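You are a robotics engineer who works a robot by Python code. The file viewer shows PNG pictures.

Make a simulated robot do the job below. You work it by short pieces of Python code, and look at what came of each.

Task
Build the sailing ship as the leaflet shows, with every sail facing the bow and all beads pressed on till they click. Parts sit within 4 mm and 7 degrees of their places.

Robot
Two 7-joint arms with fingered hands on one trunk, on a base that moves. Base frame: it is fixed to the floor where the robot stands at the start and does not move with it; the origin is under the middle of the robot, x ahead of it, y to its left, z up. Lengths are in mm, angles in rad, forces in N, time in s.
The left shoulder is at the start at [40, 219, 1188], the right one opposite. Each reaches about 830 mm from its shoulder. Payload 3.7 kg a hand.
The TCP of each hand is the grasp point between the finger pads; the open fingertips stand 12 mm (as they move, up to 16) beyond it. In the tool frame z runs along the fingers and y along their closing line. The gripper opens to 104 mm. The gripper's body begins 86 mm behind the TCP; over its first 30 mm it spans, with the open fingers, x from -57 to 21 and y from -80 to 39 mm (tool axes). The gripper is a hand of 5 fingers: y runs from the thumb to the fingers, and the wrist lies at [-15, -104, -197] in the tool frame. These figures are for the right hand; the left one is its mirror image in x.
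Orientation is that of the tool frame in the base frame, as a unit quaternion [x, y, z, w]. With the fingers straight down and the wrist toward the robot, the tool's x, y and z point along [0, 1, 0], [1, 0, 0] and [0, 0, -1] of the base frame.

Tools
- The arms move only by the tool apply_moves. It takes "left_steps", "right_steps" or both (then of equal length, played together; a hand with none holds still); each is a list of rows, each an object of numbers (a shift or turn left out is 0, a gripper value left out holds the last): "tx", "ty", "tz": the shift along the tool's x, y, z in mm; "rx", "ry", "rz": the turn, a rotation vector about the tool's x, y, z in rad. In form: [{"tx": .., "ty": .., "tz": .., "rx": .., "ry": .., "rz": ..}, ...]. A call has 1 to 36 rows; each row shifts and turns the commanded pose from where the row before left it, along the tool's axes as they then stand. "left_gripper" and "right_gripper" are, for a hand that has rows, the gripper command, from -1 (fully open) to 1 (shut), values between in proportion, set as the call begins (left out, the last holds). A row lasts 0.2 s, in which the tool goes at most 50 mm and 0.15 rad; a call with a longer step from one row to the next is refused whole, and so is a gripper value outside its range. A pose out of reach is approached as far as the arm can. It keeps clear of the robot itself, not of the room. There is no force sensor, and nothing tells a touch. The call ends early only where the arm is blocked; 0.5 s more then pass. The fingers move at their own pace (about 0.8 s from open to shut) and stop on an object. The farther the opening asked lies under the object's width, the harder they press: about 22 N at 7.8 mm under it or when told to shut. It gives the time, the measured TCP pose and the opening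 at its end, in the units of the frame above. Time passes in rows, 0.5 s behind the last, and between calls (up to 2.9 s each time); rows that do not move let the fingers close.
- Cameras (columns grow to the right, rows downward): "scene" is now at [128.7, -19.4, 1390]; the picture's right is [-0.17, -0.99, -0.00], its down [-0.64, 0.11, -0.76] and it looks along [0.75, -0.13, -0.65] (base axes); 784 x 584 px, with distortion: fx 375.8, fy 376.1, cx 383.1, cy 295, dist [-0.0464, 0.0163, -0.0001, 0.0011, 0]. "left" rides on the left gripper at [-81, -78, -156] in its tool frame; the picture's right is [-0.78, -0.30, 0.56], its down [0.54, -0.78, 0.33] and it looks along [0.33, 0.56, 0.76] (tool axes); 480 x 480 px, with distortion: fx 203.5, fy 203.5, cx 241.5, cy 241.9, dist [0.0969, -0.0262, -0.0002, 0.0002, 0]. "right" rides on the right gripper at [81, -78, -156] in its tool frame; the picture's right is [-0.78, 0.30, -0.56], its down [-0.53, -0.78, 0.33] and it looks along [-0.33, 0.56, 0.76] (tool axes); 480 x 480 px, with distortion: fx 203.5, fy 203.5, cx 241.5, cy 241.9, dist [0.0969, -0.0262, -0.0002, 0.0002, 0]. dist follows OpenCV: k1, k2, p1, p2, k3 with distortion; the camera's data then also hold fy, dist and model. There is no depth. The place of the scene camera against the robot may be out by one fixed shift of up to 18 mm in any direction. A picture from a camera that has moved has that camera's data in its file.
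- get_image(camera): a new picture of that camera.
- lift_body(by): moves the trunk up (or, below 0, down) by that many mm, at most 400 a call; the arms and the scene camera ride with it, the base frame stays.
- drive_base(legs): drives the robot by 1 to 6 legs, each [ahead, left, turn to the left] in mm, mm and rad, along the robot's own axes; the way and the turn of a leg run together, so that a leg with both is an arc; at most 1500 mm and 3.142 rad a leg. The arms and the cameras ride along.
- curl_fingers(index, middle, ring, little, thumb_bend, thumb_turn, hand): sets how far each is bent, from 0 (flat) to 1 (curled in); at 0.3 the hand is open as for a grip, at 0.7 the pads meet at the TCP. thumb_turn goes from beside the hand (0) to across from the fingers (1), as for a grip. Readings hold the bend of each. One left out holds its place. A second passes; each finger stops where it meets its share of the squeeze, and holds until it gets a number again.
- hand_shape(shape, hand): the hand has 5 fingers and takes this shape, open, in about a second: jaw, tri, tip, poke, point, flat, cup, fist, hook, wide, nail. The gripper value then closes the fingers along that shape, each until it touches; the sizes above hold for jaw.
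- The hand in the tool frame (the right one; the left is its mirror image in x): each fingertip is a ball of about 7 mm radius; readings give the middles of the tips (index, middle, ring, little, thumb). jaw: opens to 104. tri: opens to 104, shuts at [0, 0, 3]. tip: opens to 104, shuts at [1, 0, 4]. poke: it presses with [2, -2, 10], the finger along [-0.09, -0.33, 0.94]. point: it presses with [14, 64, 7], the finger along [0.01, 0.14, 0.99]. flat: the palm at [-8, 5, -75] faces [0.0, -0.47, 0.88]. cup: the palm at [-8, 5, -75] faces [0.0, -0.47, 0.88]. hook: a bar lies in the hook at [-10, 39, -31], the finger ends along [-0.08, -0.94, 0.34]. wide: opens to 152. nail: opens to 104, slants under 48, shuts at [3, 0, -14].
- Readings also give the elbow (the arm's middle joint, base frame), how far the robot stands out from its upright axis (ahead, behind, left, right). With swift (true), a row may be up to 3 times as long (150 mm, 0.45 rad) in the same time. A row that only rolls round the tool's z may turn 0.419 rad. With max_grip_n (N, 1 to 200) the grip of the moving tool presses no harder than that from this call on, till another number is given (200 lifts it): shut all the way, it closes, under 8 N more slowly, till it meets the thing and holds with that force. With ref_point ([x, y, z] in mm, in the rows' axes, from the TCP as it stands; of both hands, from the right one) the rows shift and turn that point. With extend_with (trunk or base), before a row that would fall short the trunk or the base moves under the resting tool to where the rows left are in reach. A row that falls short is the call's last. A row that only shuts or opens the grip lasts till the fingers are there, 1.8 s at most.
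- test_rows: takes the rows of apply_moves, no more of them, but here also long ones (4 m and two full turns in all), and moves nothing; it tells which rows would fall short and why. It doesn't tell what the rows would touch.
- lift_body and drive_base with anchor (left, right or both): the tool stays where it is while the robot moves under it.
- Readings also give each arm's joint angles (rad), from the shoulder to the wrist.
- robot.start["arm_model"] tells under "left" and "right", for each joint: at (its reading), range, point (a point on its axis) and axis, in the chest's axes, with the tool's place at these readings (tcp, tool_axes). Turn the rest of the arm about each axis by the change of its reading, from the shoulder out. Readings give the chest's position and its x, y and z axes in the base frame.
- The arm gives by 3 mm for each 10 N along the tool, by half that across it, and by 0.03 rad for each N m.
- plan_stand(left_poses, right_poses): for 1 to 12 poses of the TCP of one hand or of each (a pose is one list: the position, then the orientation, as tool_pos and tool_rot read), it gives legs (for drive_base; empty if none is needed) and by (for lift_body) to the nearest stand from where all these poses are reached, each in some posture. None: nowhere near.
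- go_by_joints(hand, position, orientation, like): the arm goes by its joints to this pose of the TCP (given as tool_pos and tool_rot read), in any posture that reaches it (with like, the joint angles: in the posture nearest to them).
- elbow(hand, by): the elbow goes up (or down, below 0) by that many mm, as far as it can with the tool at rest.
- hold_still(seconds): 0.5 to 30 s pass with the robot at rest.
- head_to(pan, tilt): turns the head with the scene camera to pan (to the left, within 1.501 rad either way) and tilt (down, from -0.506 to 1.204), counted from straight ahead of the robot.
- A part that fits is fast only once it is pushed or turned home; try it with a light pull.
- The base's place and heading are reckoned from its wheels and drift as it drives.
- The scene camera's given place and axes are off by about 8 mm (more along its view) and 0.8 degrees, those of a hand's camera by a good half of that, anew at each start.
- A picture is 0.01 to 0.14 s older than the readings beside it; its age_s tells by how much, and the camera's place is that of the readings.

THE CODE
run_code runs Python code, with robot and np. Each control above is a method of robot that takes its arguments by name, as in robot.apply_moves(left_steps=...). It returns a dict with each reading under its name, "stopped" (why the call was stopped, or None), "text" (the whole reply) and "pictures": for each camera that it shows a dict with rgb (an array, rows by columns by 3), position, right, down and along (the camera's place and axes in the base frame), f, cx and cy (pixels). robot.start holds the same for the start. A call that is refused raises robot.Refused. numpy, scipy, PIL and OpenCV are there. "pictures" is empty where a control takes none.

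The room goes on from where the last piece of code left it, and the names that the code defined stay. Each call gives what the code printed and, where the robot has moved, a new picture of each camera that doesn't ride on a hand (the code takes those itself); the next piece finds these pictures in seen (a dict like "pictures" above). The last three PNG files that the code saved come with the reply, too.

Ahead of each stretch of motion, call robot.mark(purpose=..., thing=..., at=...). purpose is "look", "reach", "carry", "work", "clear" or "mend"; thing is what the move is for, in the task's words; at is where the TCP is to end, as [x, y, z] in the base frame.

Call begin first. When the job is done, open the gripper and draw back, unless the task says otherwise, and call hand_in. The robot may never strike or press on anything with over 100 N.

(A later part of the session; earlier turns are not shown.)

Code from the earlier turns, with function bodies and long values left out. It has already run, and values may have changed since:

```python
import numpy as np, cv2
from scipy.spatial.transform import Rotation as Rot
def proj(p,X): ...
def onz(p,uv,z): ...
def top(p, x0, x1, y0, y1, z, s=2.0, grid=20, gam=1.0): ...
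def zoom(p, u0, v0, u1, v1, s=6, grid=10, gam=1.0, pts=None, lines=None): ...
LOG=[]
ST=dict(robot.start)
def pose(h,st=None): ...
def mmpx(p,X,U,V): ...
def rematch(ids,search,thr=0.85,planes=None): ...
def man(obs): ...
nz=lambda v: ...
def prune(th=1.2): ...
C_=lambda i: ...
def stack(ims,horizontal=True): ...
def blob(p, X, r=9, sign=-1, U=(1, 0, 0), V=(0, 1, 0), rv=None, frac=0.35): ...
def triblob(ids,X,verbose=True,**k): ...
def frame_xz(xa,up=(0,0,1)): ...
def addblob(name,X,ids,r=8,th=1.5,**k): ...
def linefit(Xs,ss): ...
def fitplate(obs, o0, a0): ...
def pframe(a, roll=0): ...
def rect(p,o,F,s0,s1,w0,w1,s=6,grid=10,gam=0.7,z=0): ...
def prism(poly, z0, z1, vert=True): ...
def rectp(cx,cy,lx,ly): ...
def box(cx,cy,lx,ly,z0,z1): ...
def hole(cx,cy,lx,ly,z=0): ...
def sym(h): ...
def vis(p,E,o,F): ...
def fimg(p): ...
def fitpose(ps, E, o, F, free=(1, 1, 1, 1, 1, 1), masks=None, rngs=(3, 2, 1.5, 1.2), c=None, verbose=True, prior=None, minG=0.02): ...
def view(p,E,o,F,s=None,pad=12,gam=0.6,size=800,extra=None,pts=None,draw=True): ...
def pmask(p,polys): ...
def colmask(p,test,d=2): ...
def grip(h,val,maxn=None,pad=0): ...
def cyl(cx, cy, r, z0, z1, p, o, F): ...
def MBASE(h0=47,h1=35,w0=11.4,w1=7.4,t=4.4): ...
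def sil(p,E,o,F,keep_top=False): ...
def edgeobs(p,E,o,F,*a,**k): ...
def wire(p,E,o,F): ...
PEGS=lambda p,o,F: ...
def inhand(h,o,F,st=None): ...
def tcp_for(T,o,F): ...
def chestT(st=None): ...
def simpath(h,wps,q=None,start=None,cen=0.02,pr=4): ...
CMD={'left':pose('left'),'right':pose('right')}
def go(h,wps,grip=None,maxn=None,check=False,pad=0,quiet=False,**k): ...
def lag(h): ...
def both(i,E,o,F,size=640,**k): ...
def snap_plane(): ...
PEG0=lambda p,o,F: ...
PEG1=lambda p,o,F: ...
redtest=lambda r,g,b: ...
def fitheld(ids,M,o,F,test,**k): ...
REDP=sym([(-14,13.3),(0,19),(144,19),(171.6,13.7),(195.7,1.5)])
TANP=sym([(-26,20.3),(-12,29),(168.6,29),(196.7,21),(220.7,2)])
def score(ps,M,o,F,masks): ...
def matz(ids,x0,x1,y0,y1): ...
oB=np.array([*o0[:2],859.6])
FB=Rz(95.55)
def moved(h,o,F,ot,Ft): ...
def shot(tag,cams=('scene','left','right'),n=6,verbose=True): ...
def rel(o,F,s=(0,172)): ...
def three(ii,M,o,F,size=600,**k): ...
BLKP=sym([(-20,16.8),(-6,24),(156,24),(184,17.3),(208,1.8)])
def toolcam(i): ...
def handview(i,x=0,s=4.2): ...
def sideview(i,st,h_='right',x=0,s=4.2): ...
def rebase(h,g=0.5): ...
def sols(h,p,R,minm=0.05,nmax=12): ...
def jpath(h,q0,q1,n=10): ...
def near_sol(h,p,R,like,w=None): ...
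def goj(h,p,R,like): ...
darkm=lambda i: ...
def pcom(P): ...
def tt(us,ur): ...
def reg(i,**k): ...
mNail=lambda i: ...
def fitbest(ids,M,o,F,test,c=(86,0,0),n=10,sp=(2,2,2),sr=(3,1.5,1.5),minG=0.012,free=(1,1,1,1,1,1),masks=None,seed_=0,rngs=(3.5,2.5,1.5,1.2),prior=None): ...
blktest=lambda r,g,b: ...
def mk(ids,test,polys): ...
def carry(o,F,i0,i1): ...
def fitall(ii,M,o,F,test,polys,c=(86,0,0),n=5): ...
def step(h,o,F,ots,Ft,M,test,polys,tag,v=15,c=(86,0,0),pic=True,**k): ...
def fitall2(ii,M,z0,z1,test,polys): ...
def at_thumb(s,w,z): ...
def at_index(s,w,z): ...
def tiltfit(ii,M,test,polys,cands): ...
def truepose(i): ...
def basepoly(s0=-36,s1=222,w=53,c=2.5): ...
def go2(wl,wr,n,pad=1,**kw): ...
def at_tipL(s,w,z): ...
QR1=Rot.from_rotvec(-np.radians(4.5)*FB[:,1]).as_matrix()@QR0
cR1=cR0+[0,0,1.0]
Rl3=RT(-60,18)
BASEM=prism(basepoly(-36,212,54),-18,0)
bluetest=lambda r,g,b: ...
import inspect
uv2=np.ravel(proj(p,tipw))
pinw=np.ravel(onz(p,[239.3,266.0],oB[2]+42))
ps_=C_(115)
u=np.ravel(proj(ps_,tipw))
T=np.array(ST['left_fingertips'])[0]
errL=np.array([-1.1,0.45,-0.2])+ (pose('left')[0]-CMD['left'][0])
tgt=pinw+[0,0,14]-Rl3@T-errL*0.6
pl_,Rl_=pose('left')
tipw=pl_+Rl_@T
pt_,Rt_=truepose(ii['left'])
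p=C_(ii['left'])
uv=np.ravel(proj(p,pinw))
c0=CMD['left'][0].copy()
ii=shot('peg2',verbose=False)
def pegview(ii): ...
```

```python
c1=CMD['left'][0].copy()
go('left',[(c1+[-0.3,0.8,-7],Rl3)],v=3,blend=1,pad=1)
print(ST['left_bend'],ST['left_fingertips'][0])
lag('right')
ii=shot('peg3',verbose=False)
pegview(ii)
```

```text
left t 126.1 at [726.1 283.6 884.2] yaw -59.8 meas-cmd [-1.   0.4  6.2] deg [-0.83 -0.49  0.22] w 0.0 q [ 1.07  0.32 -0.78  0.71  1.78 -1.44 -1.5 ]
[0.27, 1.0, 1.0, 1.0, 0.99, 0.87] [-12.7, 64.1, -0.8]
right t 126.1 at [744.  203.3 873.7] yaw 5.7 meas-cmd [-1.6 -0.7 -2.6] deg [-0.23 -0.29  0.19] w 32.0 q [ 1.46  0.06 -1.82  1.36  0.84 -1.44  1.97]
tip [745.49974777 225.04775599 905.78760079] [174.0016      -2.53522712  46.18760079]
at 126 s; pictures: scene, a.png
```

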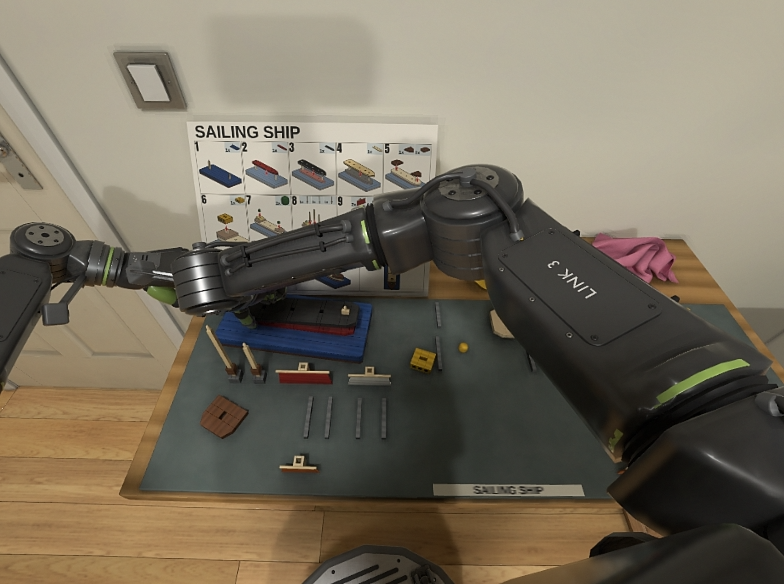

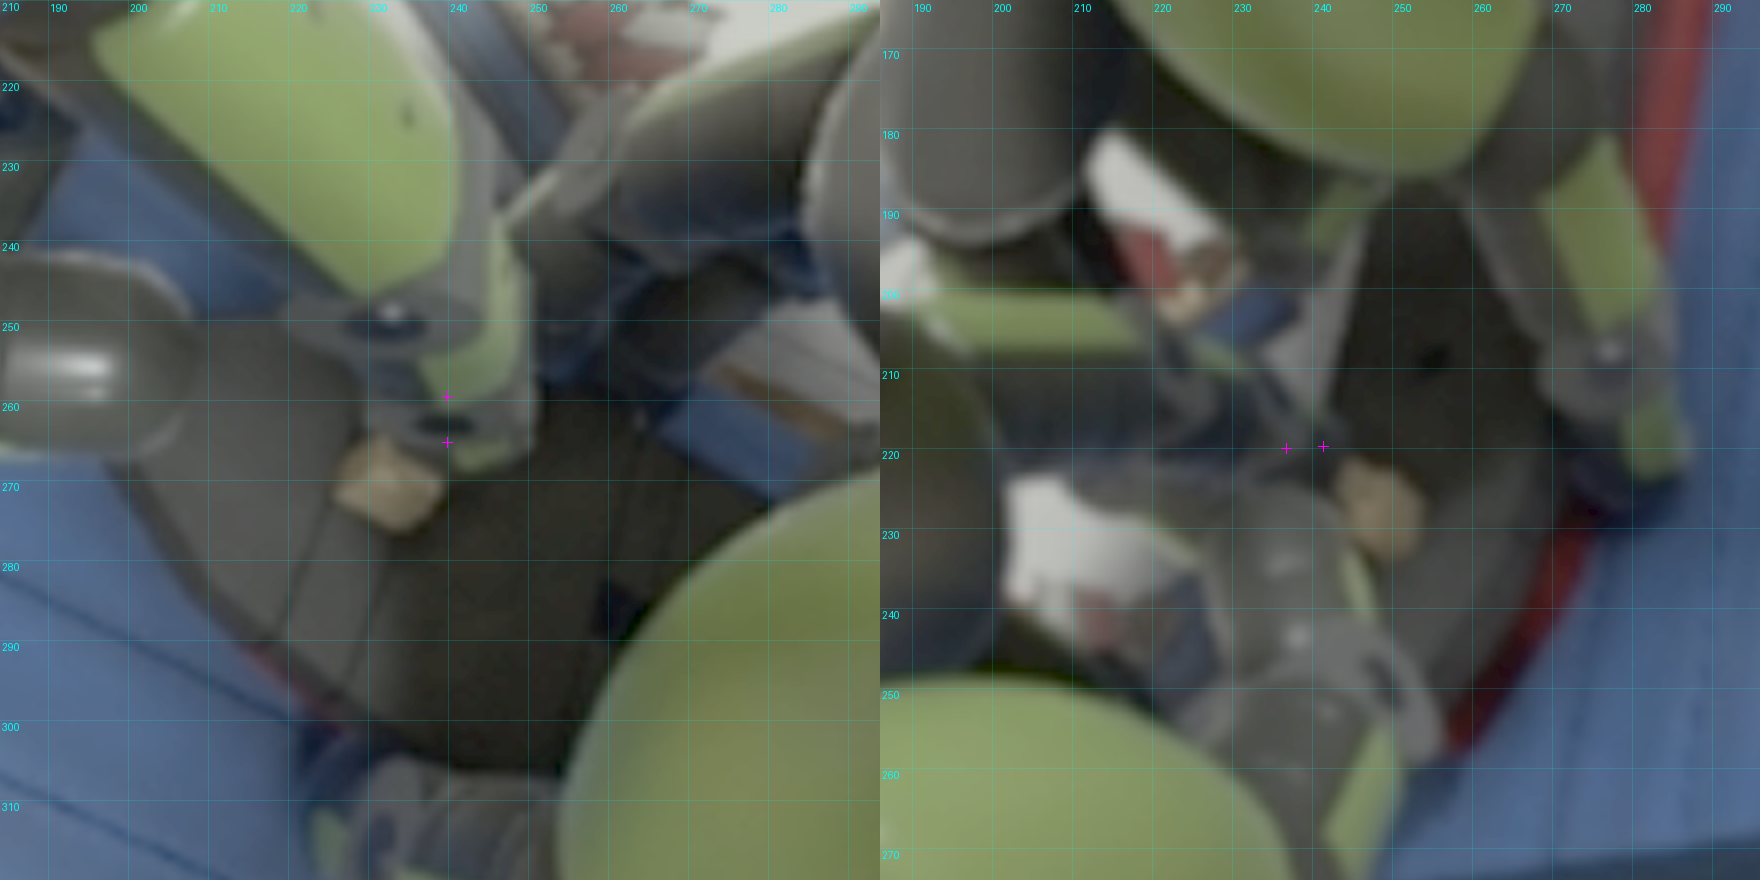

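```python
c2=CMD['left'][0].copy()
go('left',[(c2+[-1.2,-3.2,-3],Rl3)],v=3,blend=1,pad=0)
pl_,Rl_=pose('left'); tipw=pl_+Rl_@np.array(ST['left_fingertips'][0]); tr=FB.T@(tipw-oB); print('tip',tr)
if abs(tr[0]-171)<4 and tr[2]>43.5:
    cR,QR=CMD['right']; piv=oB+FB@[-1.3,0,31.5]
    def rotabout(c,Q,deg):
        D=Rot.from_rotvec(-FB[:,1]*np.radians(deg)).as_matrix(); return piv+D@(c-piv),D@Q
    w=rotabout(cR,QR,2.4); print(w[0]-cR)
    robot.mark(purpose='mend',thing='black hull plate: lift its bow end to free it',at=[float(x) for x in w[0]])
    go('right',[w],v=3,blend=1,pad=1)
    lag('left'); print(ST['right_fingertips'])
ii=shot('peg4',verbose=False)
pegview(ii)
p=C_(ii['scene']); zoom(p,200,280,390,370,s=8,gam=0.6).save('b.png')
```

```text
left t 127.4 at [725.8 282.4 881.8] yaw -59.3 meas-cmd [-0.1  2.4  6.8] deg [-1.37 -0.8   0.72] w 96.0 q [ 1.07  0.35 -0.83  0.74  1.84 -1.41 -1.49]
tip [175.17493374  -1.50690875  43.32345094]
tip [744.36277175 226.11613619 902.92345094] [175.17493374  -1.50690875  43.32345094]
at 127 s; pictures: scene, a.png, b.png
```

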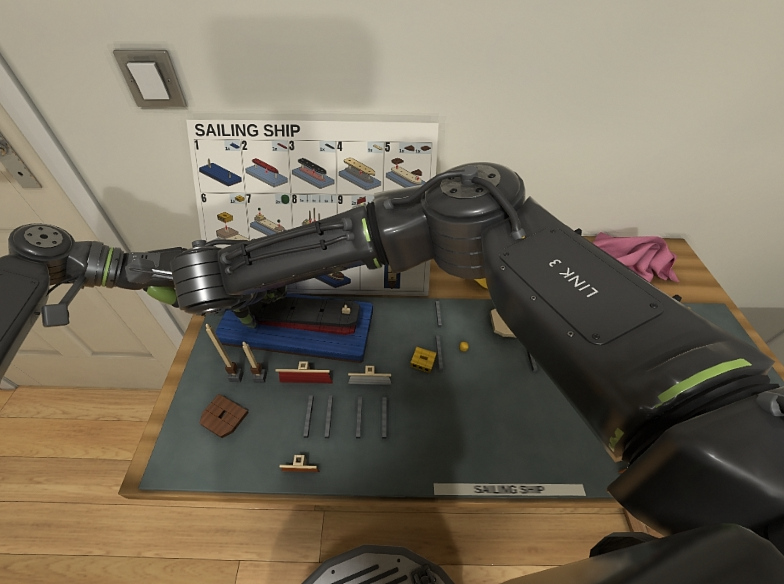

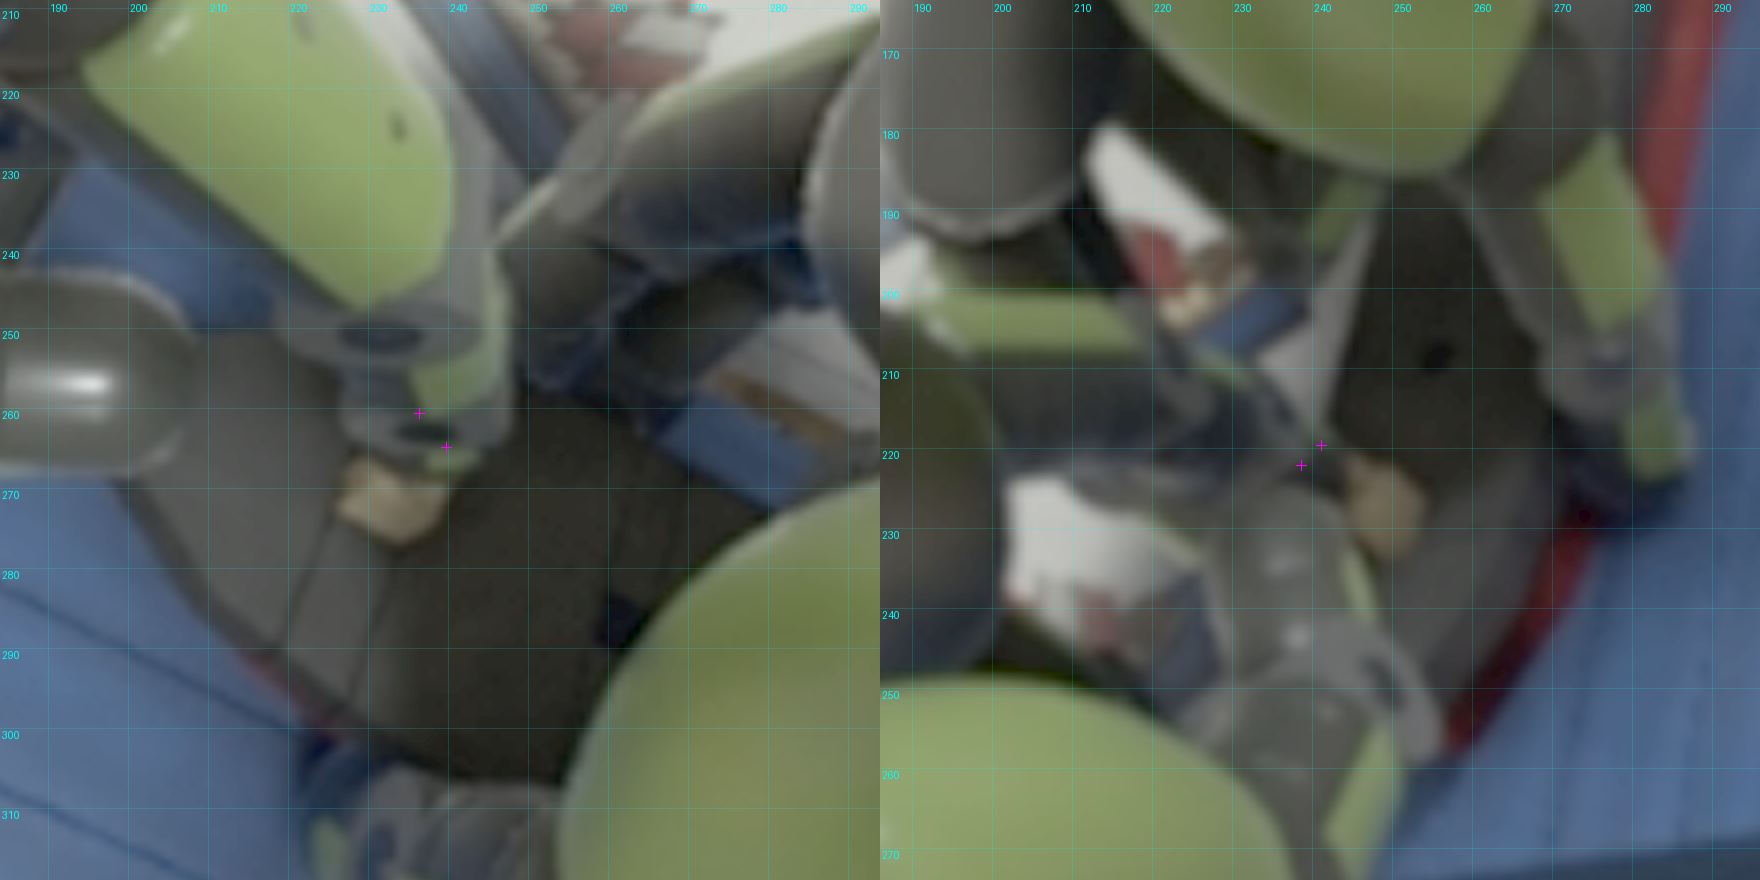

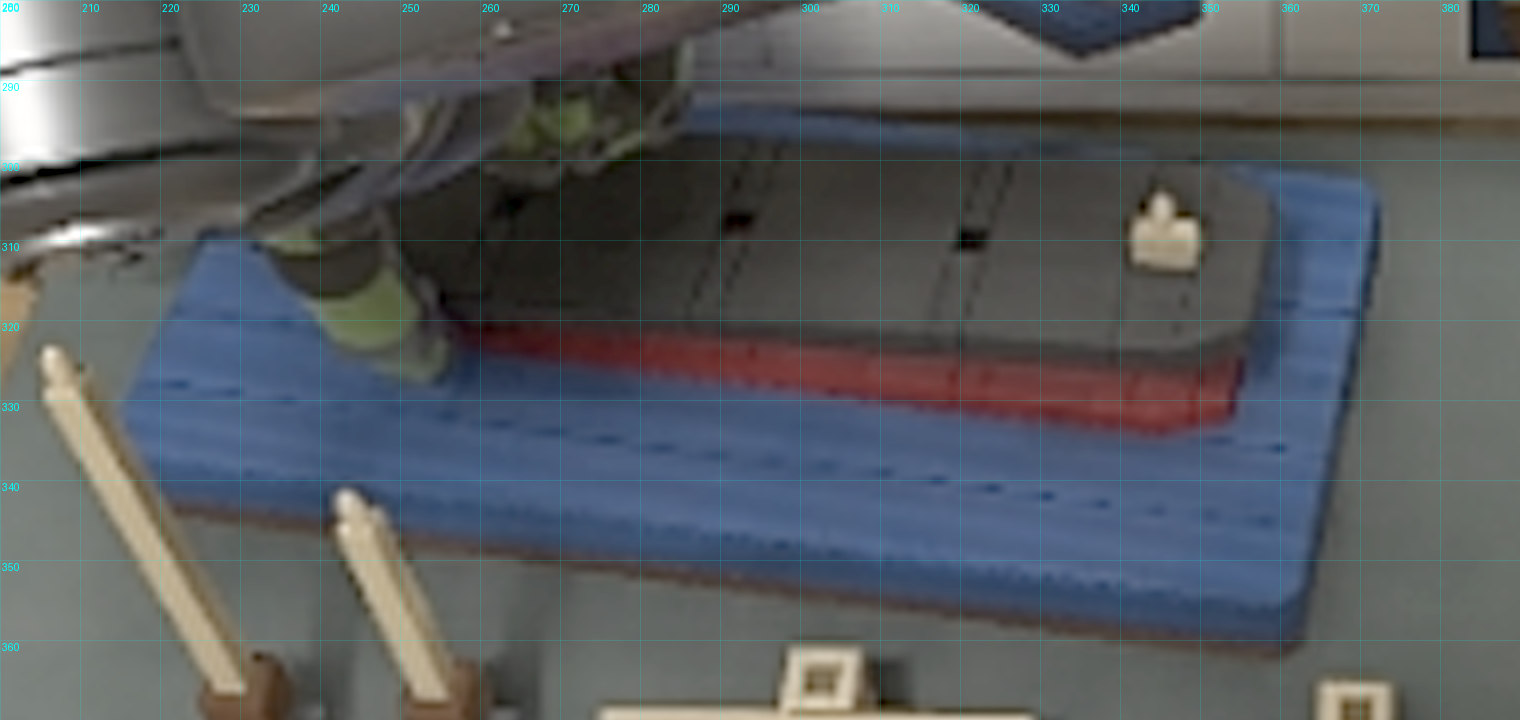

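```python
cR,QR=CMD['right']; piv=oB+FB@[-1.3,0,31.5]
def rotabout(c,Q,deg):
    D=Rot.from_rotvec(-FB[:,1]*np.radians(deg)).as_matrix(); return piv+D@(c-piv),D@Q
w=rotabout(cR,QR,2.6); print(w[0]-cR)
robot.mark(purpose='mend',thing='black hull plate: lift its bow end to free it',at=[float(x) for x in w[0]])
go('right',[w],v=3,blend=1,pad=1)
lag('left'); print(ST['right_fingertips'])
ii=shot('peg5',verbose=False)
pegview(ii)
p=C_(ii['scene']); zoom(p,200,280,390,370,s=8,gam=0.6).save('b.png')
```

```text
[-0.04956372  0.51007287  7.01720686]
right t 128.8 at [743.5 200.9 876.4] yaw 5.5 meas-cmd [-2.1 -3.6 -6.9] deg [-0.89 -0.28  0.04] w 31.6 q [ 1.46  0.09 -1.81  1.41  0.82 -1.43  2.  ]
left t 128.8 at [725.3 280.8 882.6] yaw -59.4 meas-cmd [-0.6  0.8  7.6] deg [-1.35 -0.81  0.58] w 0.1 q [ 1.07  0.35 -0.83  0.74  1.84 -1.41 -1.49]
[[8.6, 22.6, 3.8], [-9.9, 21.8, 4.1], [-24.9, -4.4, -64.8], [-37.4, -5.7, -71.1], [-0.8, -26.0, 2.7]]
tip [742.39388584 221.79541703 903.32458094] [171.06488888   0.87062297  43.72458094]
at 129 s; pictures: scene, a.png, b.png
```

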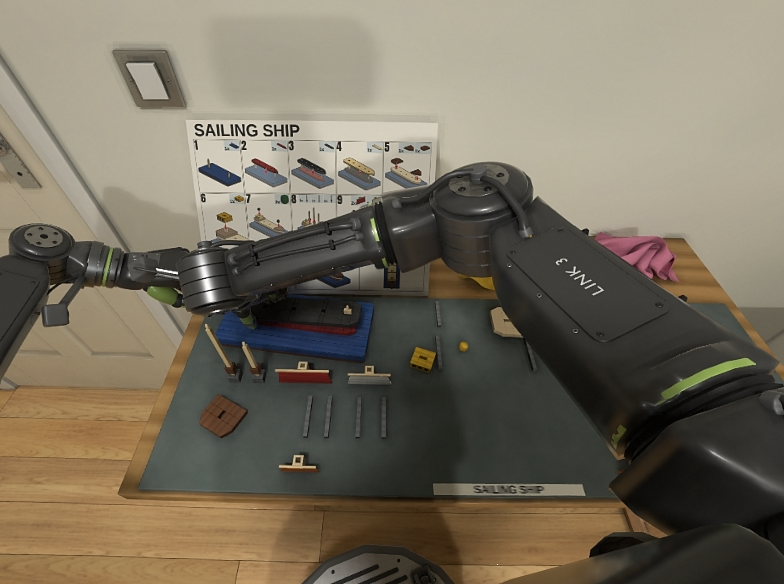

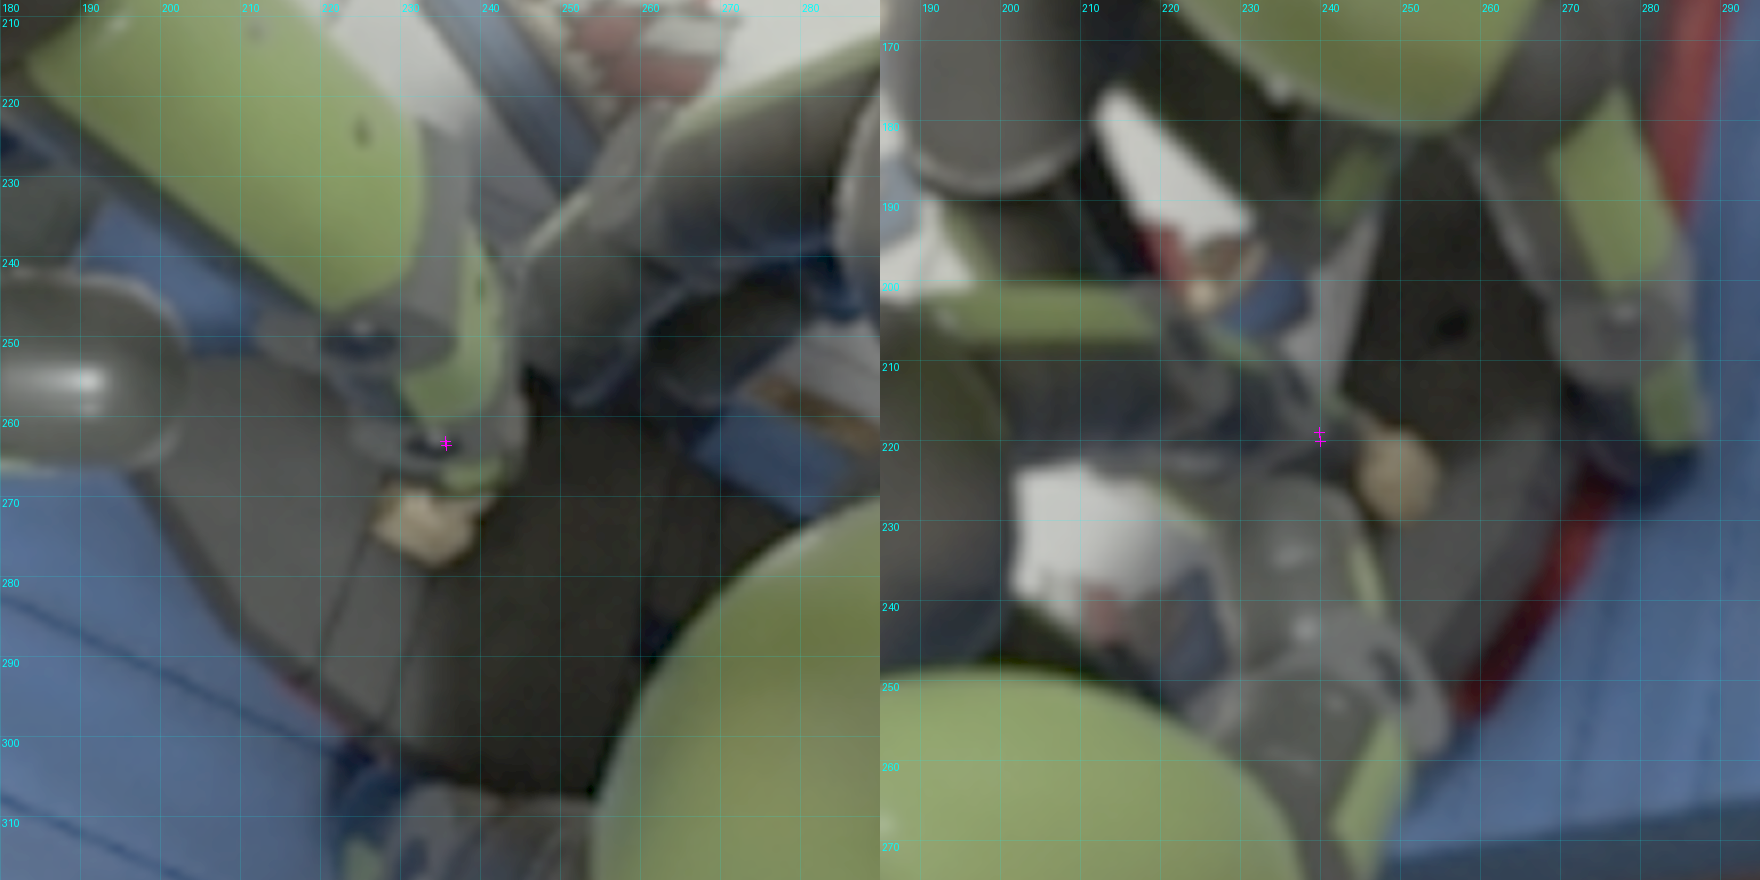

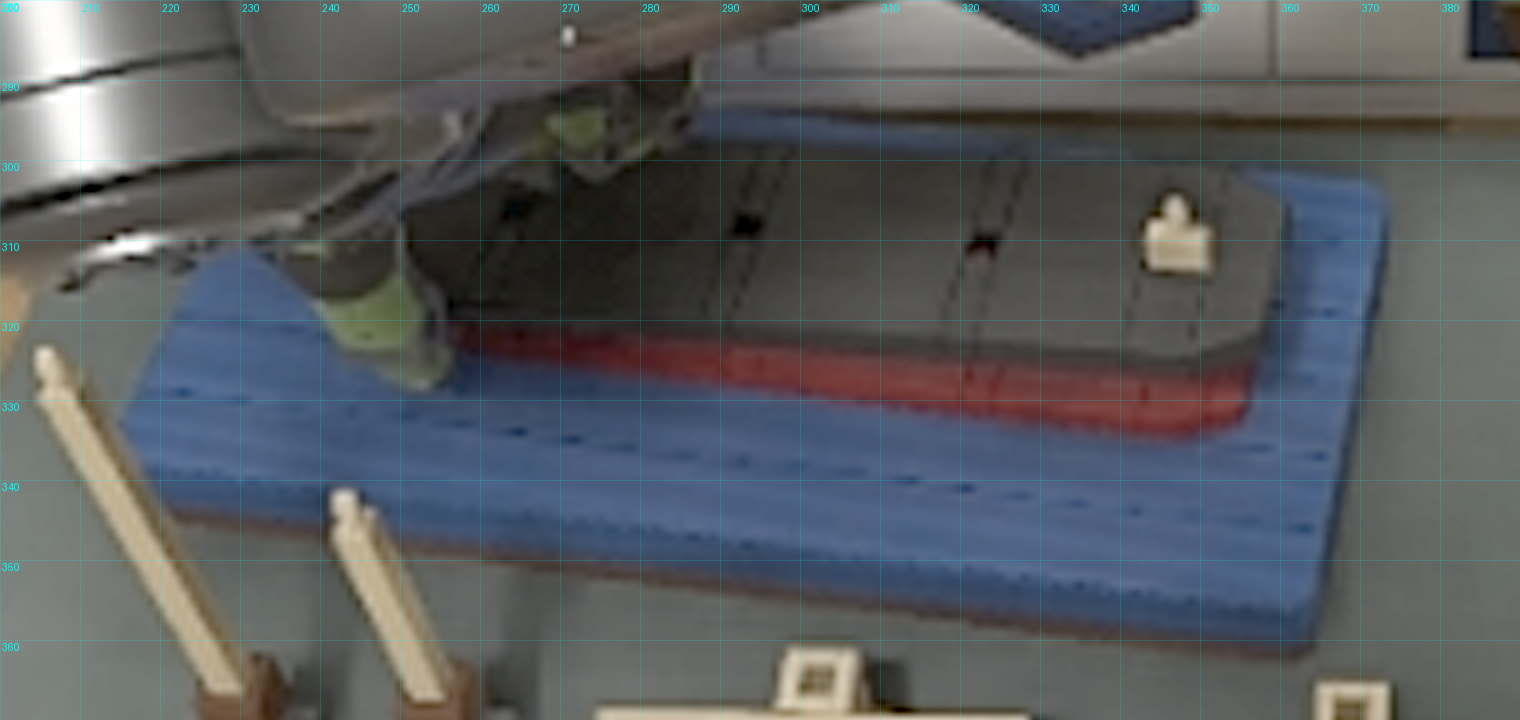

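```python
w=rotabout(*CMD['right'],2.2); w=(w[0]+[-0.5,-1.5,0],w[1])
cl=CMD['left'][0]+[0,-0.5,-3]
go2([(cl,Rl3)],[w],4,pad=1)
print(ST['right_fingertips'],ST['left_fingertips'][0])
ii=shot('peg6',verbose=False)
pegview(ii)
p=C_(ii['scene']); zoom(p,200,280,390,370,s=8,gam=0.6).save('b.png')
```

```text
left t 130.3 at [725.8 282.1 877.3] yaw -59.3 meas-cmd [-0.1  2.6  5.3] deg [-1.09 -0.49  0.67] w 95.9 q [ 1.07  0.34 -0.84  0.73  1.84 -1.41 -1.49]
right t 130.3 at [743.1 200.8 884.3] yaw 5.4 meas-cmd [-2.  -2.4 -5. ] deg [-0.58  0.04 -0.07] w 32.1 q [ 1.47  0.12 -1.8   1.46  0.8  -1.43  2.03]
[[8.0, 21.9, 2.4], [-9.9, 21.8, 4.1], [-24.9, -4.4, -64.8], [-37.4, -5.7, -71.1], [-0.6, -26.4, 3.0]] [-13.6, 62.1, 0.5]
tip [744.14473974 224.59714123 897.26275927] [173.68414639  -1.1429902   37.66275927]
at 130 s; pictures: scene, a.png, b.png
```

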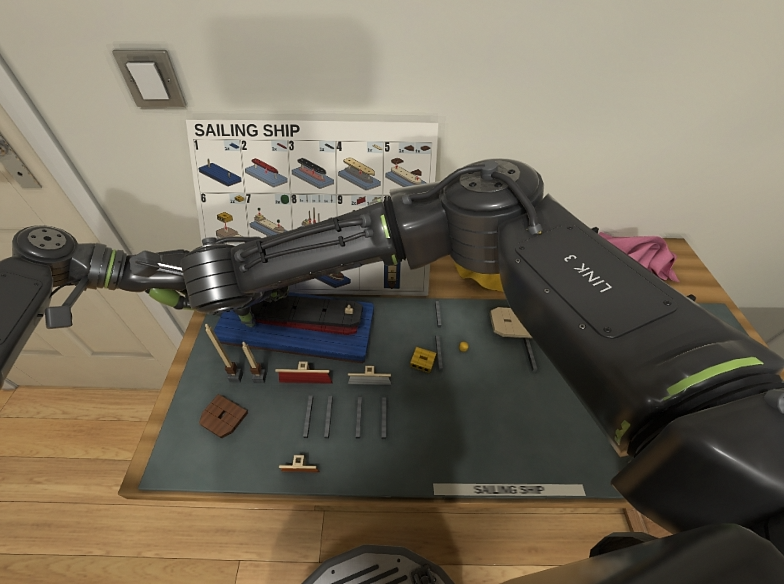

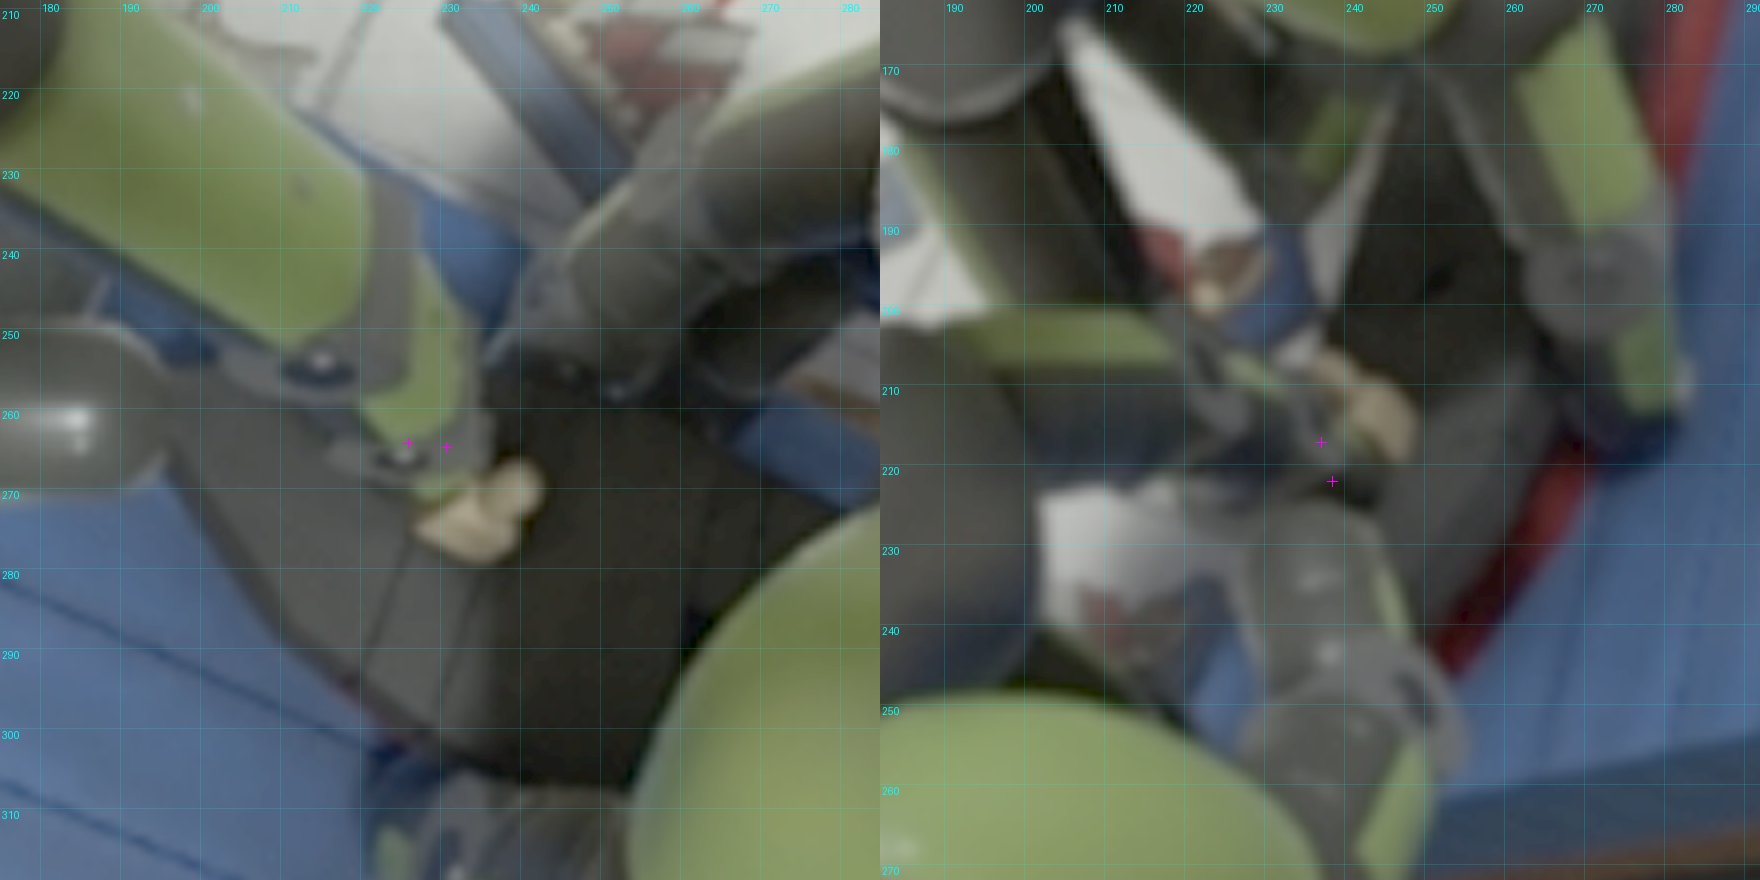

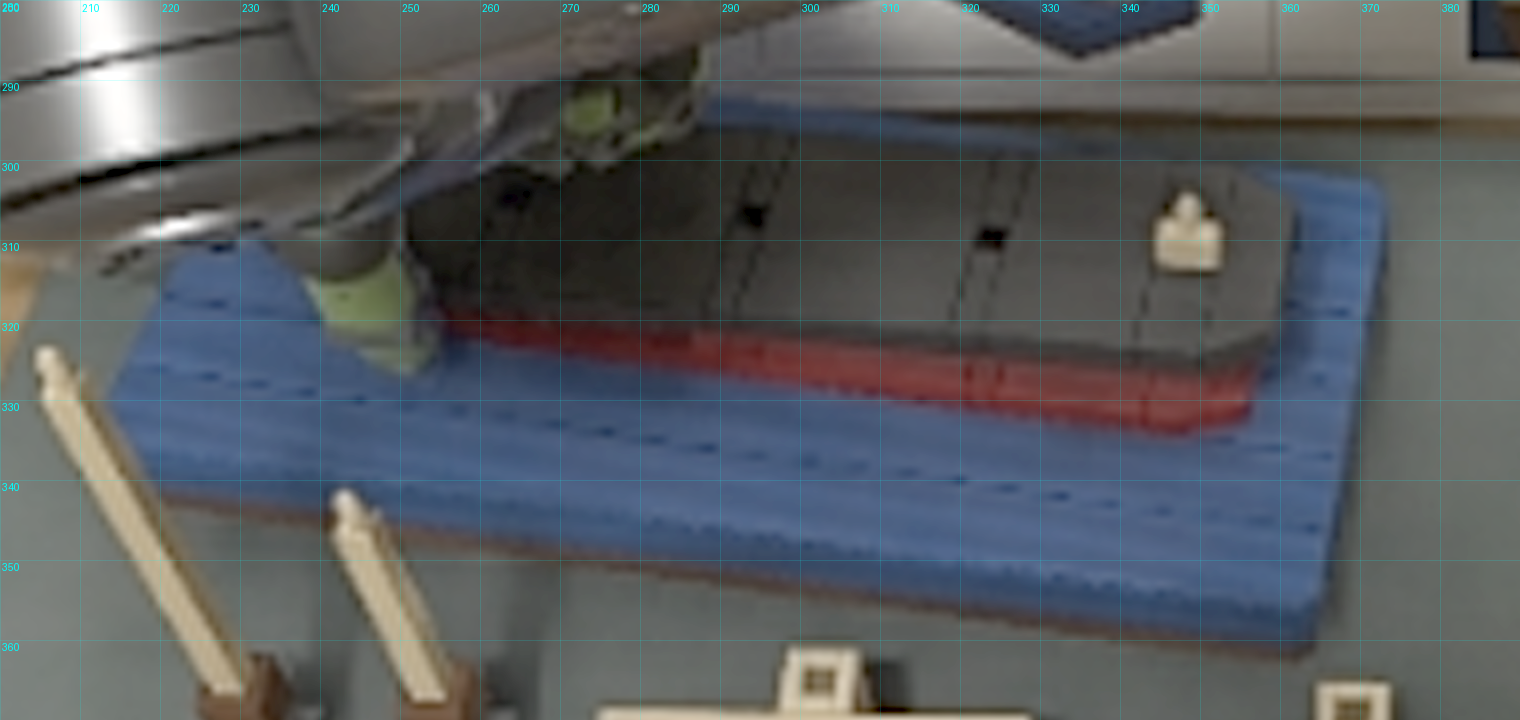

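```python
wR=(cR1+[-1.5,-3.5,-1.0],QR1)
wL=CMD['left'][0]+[-2,8,22]
robot.mark(purpose='mend',thing='base: set it down again',at=[float(x) for x in wR[0]])
go2([(wL,Rl3)],[wR],5,pad=1)
for i,l in enumerate(LOG):
    if l['cam']=='scene' and i>55:
        st=l['st']; p,R=pose('right',st); T_=np.array(st['right_fingertips'])
        print(i,l.get('tag'),st['time'],st['right_shape'],st['right_width'],np.round(FB.T@(p-oB),1),'idx',np.round(FB.T@(p+R@T_[0]-oB),1),'th',np.round(FB.T@(p+R@T_[4]-oB),1))
```

```text
left t 131.8 at [722.7 286.8 896. ] yaw -60.0 meas-cmd [-1.2 -0.7  2. ] deg [ 0.05 -0.16  0.07] w 95.9 q [ 1.09  0.36 -0.84  0.76  1.83 -1.44 -1.46]
right t 131.8 at [743.8 201.6 874.9] yaw 5.9 meas-cmd [-0.3  1.1 -0.4] deg [-0.41  0.02  0.36] w 32.6 q [ 1.47  0.07 -1.83  1.39  0.85 -1.44  1.97]
56 nailhold 68.5 nail 42.6 [-600.1   27.2   -7.7] idx [-595.5   -2.     6.4] th [-603.5   55.8    6.7]
58 blackover 74.9 nail 42.6 [87.2  0.8 72.4] idx [ 87.3 -29.8  84. ] th [87.7 28.3 89.2]
61 blkpre 76.3 nail 43.8 [89.5  3.1 56.6] idx [ 89.7 -27.2  67.7] th [89.9 28.4 74. ]
64 blkin0 77.5 nail 43.8 [88.4  2.7 47.9] idx [ 88.2 -27.4  59.6] th [89.  28.4 64.8]
67 blkin1 79.0 nail 43.8 [90.   3.2 26.6] idx [ 90.1 -26.7  38.6] th [90.7 29.1 43.2]
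70 blkdown 81.6 nail 60.5 [92.2  4.9 12.4] idx [ 92.2 -31.8  15.5] th [92.1 42.6 20.1]
73 blkpress 85.1 nail 59.1 [ 24.1 -36.5  39.1] idx [ 24.3 -73.   43.3] th [23.   1.8 46.1]
76 blkpress2 87.0 nail 60.5 [-14.5  36.8  63.1] idx [-14.2   0.3  67.8] th [-14.7  74.4  68.8]
79 blkpress3 88.7 nail 59.3 [-12.8  34.2  41.2] idx [-13.9  -2.4  48.4] th [-12.8  71.9  46.2]
82 blkre0 93.0 tri 61.1 [114.1   0.4  57.9] idx [121.7 -36.5  53.3] th [113.9  41.1  54.9]
85 blkre1 96.4 tri 41.9 [112.   -0.4  28.5] idx [120.8 -28.7  24.4] th [112.   29.   25.3]
88 blkre2 97.9 tri 42.0 [112.8  -0.8  34.9] idx [122.  -29.   31.7] th [113.   28.6  31.5]
91 lefthold0 102.4 tri 41.9 [112.8  -0.8  34.8] idx [122.  -29.   31.6] th [113.   28.6  31.4]
94 lefthold1 104.5 tri 36.5 [111.6  -1.   39.9] idx [121.1 -24.   37.3] th [112.7  23.   38.1]
97 deep1 110.8 tri 33.5 [153.3   1.1  14.1] idx [161.6 -23.3  10.1] th [153.4  26.5  11.4]
100 deep2 111.9 tri 33.5 [153.5   2.1  15.6] idx [161.9 -22.4  12.2] th [153.7  27.4  12.6]
103 deep3 112.7 tri 32.9 [153.    1.5  19.8] idx [161.8 -22.8  16.8] th [153.4  26.8  16.8]
106 deep4 115.1 tri 32.7 [152.8   0.2  14.7] idx [161.4 -24.   11. ] th [152.3  23.9  11.2]
109 deep5 117.3 tri 32.4 [151.2  -0.8  19.5] idx [160.  -25.1  16.5] th [149.4  24.6  16.5]
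112 point0 121.4 tri 32.0 [151.2  -0.2  14.5] idx [160.  -24.5  11.5] th [150.2  24.8  10.9]
115 pre_peg 121.4 tri 32.0 [151.2  -0.2  14.5] idx [160.  -24.5  11.5] th [150.2  24.8  10.9]
118 peg1 123.0 tri 32.0 [151.2  -0.3  14.5] idx [160.  -24.6  11.6] th [150.2  24.7  10.9]
121 peg2 124.7 tri 32.0 [152.5   0.9  14.4] idx [161.3 -23.4  11.5] th [152.9  26.6  11.4]
124 peg3 126.1 tri 32.0 [152.5   1.1  14.1] idx [161.4 -23.2  11.2] th [152.8  26.8  11.1]
127 peg4 127.4 tri 32.0 [152.4   1.4  14.1] idx [161.3 -22.9  11.2] th [151.3  26.    9.9]
130 peg5 128.8 tri 31.6 [150.2   1.8  16.8] idx [159.1 -20.9  14.4] th [149.7  27.7  13.5]
133 peg6 130.3 tri 32.1 [150.1   2.2  24.7] idx [158.3 -19.7  23.9] th [150.   28.5  21.2]
at 132 s; pictures: scene
```

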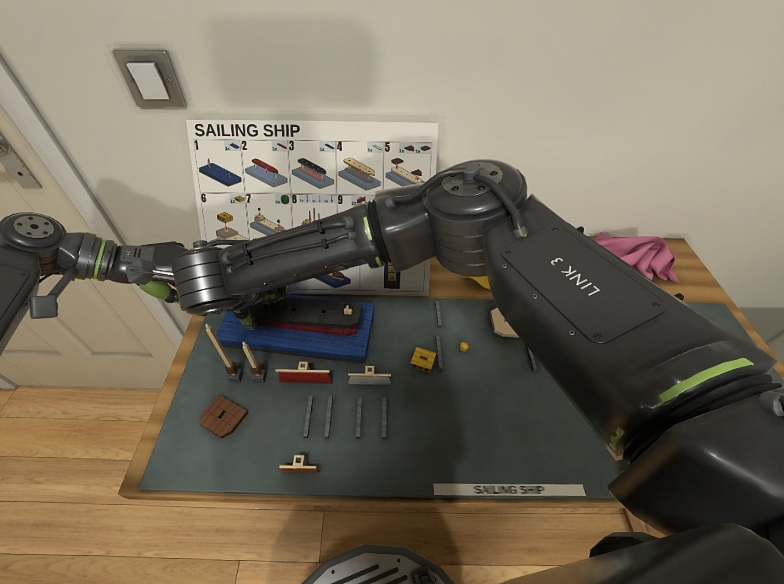

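```python
print(np.round(BLKP,1)); print(np.round(REDP,1)); print(np.round(TANP,1))
print([ (round(j['range'][0],2),round(j['range'][1],2)) for j in robot.start['arm_model']['left']['joints']] if 'joints' in robot.start['arm_model']['left'] else robot.start['arm_model']['left'])
ii=shot('peg7',verbose=True)
p=C_(ii['right']); ps_=C_(ii['scene'])
zoom(p,130,200,290,350,s=6,gam=0.55,lines=wire(p,PEGS+BASEM,oB,FB)).save('a.png')
zoom(ps_,200,280,390,370,s=8,gam=0.6,lines=wire(ps_,PEGS+BASEM,oB,FB)).save('b.png')
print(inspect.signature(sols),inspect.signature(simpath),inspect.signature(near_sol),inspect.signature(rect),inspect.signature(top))
```

```text
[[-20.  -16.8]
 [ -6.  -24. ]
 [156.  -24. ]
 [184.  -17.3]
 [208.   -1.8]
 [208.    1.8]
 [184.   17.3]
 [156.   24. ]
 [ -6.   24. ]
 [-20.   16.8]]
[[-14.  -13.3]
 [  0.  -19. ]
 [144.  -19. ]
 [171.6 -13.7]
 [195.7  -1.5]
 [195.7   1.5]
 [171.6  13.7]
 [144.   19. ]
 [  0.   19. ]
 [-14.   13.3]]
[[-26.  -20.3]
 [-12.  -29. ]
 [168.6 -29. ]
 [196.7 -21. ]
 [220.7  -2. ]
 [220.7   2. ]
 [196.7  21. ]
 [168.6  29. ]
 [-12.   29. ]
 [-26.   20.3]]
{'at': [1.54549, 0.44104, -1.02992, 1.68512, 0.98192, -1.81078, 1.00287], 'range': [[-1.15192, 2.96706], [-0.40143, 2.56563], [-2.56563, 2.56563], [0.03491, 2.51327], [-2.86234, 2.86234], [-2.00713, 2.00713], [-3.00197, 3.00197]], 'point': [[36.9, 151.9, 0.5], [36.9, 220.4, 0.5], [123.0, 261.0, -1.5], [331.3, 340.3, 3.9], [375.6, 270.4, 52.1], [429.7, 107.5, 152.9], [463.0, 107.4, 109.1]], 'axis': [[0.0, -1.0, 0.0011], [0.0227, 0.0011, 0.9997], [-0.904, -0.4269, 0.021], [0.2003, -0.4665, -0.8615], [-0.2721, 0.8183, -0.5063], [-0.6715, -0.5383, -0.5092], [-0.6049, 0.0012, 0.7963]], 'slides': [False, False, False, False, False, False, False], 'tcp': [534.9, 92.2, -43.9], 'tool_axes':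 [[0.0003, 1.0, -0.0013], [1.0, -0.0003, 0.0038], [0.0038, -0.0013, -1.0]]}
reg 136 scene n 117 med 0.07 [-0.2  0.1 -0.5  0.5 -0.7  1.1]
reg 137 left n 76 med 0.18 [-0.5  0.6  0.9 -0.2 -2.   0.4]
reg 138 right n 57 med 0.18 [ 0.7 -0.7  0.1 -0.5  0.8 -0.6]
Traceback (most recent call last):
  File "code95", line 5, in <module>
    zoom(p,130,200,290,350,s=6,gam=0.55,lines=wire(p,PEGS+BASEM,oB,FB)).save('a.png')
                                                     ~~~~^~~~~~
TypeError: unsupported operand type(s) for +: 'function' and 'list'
at 132 s; pictures: none, as the robot has not moved
```

```python
print(type(PEGS),type(PEG0),type(BASEM),len(BASEM),BASEM[0])
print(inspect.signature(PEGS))
zoom(p,130,200,290,350,s=6,gam=0.55,lines=wire(p,PEGS,oB,FB)+wire(p,BASEM,oB,FB)).save('a.png')
zoom(ps_,200,280,390,370,s=8,gam=0.6,lines=wire(ps_,PEGS,oB,FB)+wire(ps_,BASEM,oB,FB)).save('b.png')
pl=C_(ii['left'])
zoom(pl,170,130,330,300,s=6,gam=0.6,lines=wire(pl,PEGS,oB,FB)+wire(pl,BASEM,oB,FB)).save('c.png')
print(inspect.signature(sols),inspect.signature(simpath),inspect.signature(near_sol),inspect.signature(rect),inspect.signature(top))
```

```text
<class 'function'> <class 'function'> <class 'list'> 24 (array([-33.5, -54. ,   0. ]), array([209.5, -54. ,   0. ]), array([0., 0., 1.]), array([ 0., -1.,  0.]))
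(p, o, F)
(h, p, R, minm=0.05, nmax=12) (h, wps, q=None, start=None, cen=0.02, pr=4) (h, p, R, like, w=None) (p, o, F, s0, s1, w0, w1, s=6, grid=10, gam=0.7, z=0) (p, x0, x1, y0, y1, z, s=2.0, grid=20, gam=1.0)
at 132 s; pictures: a.png, b.png, c.png
```

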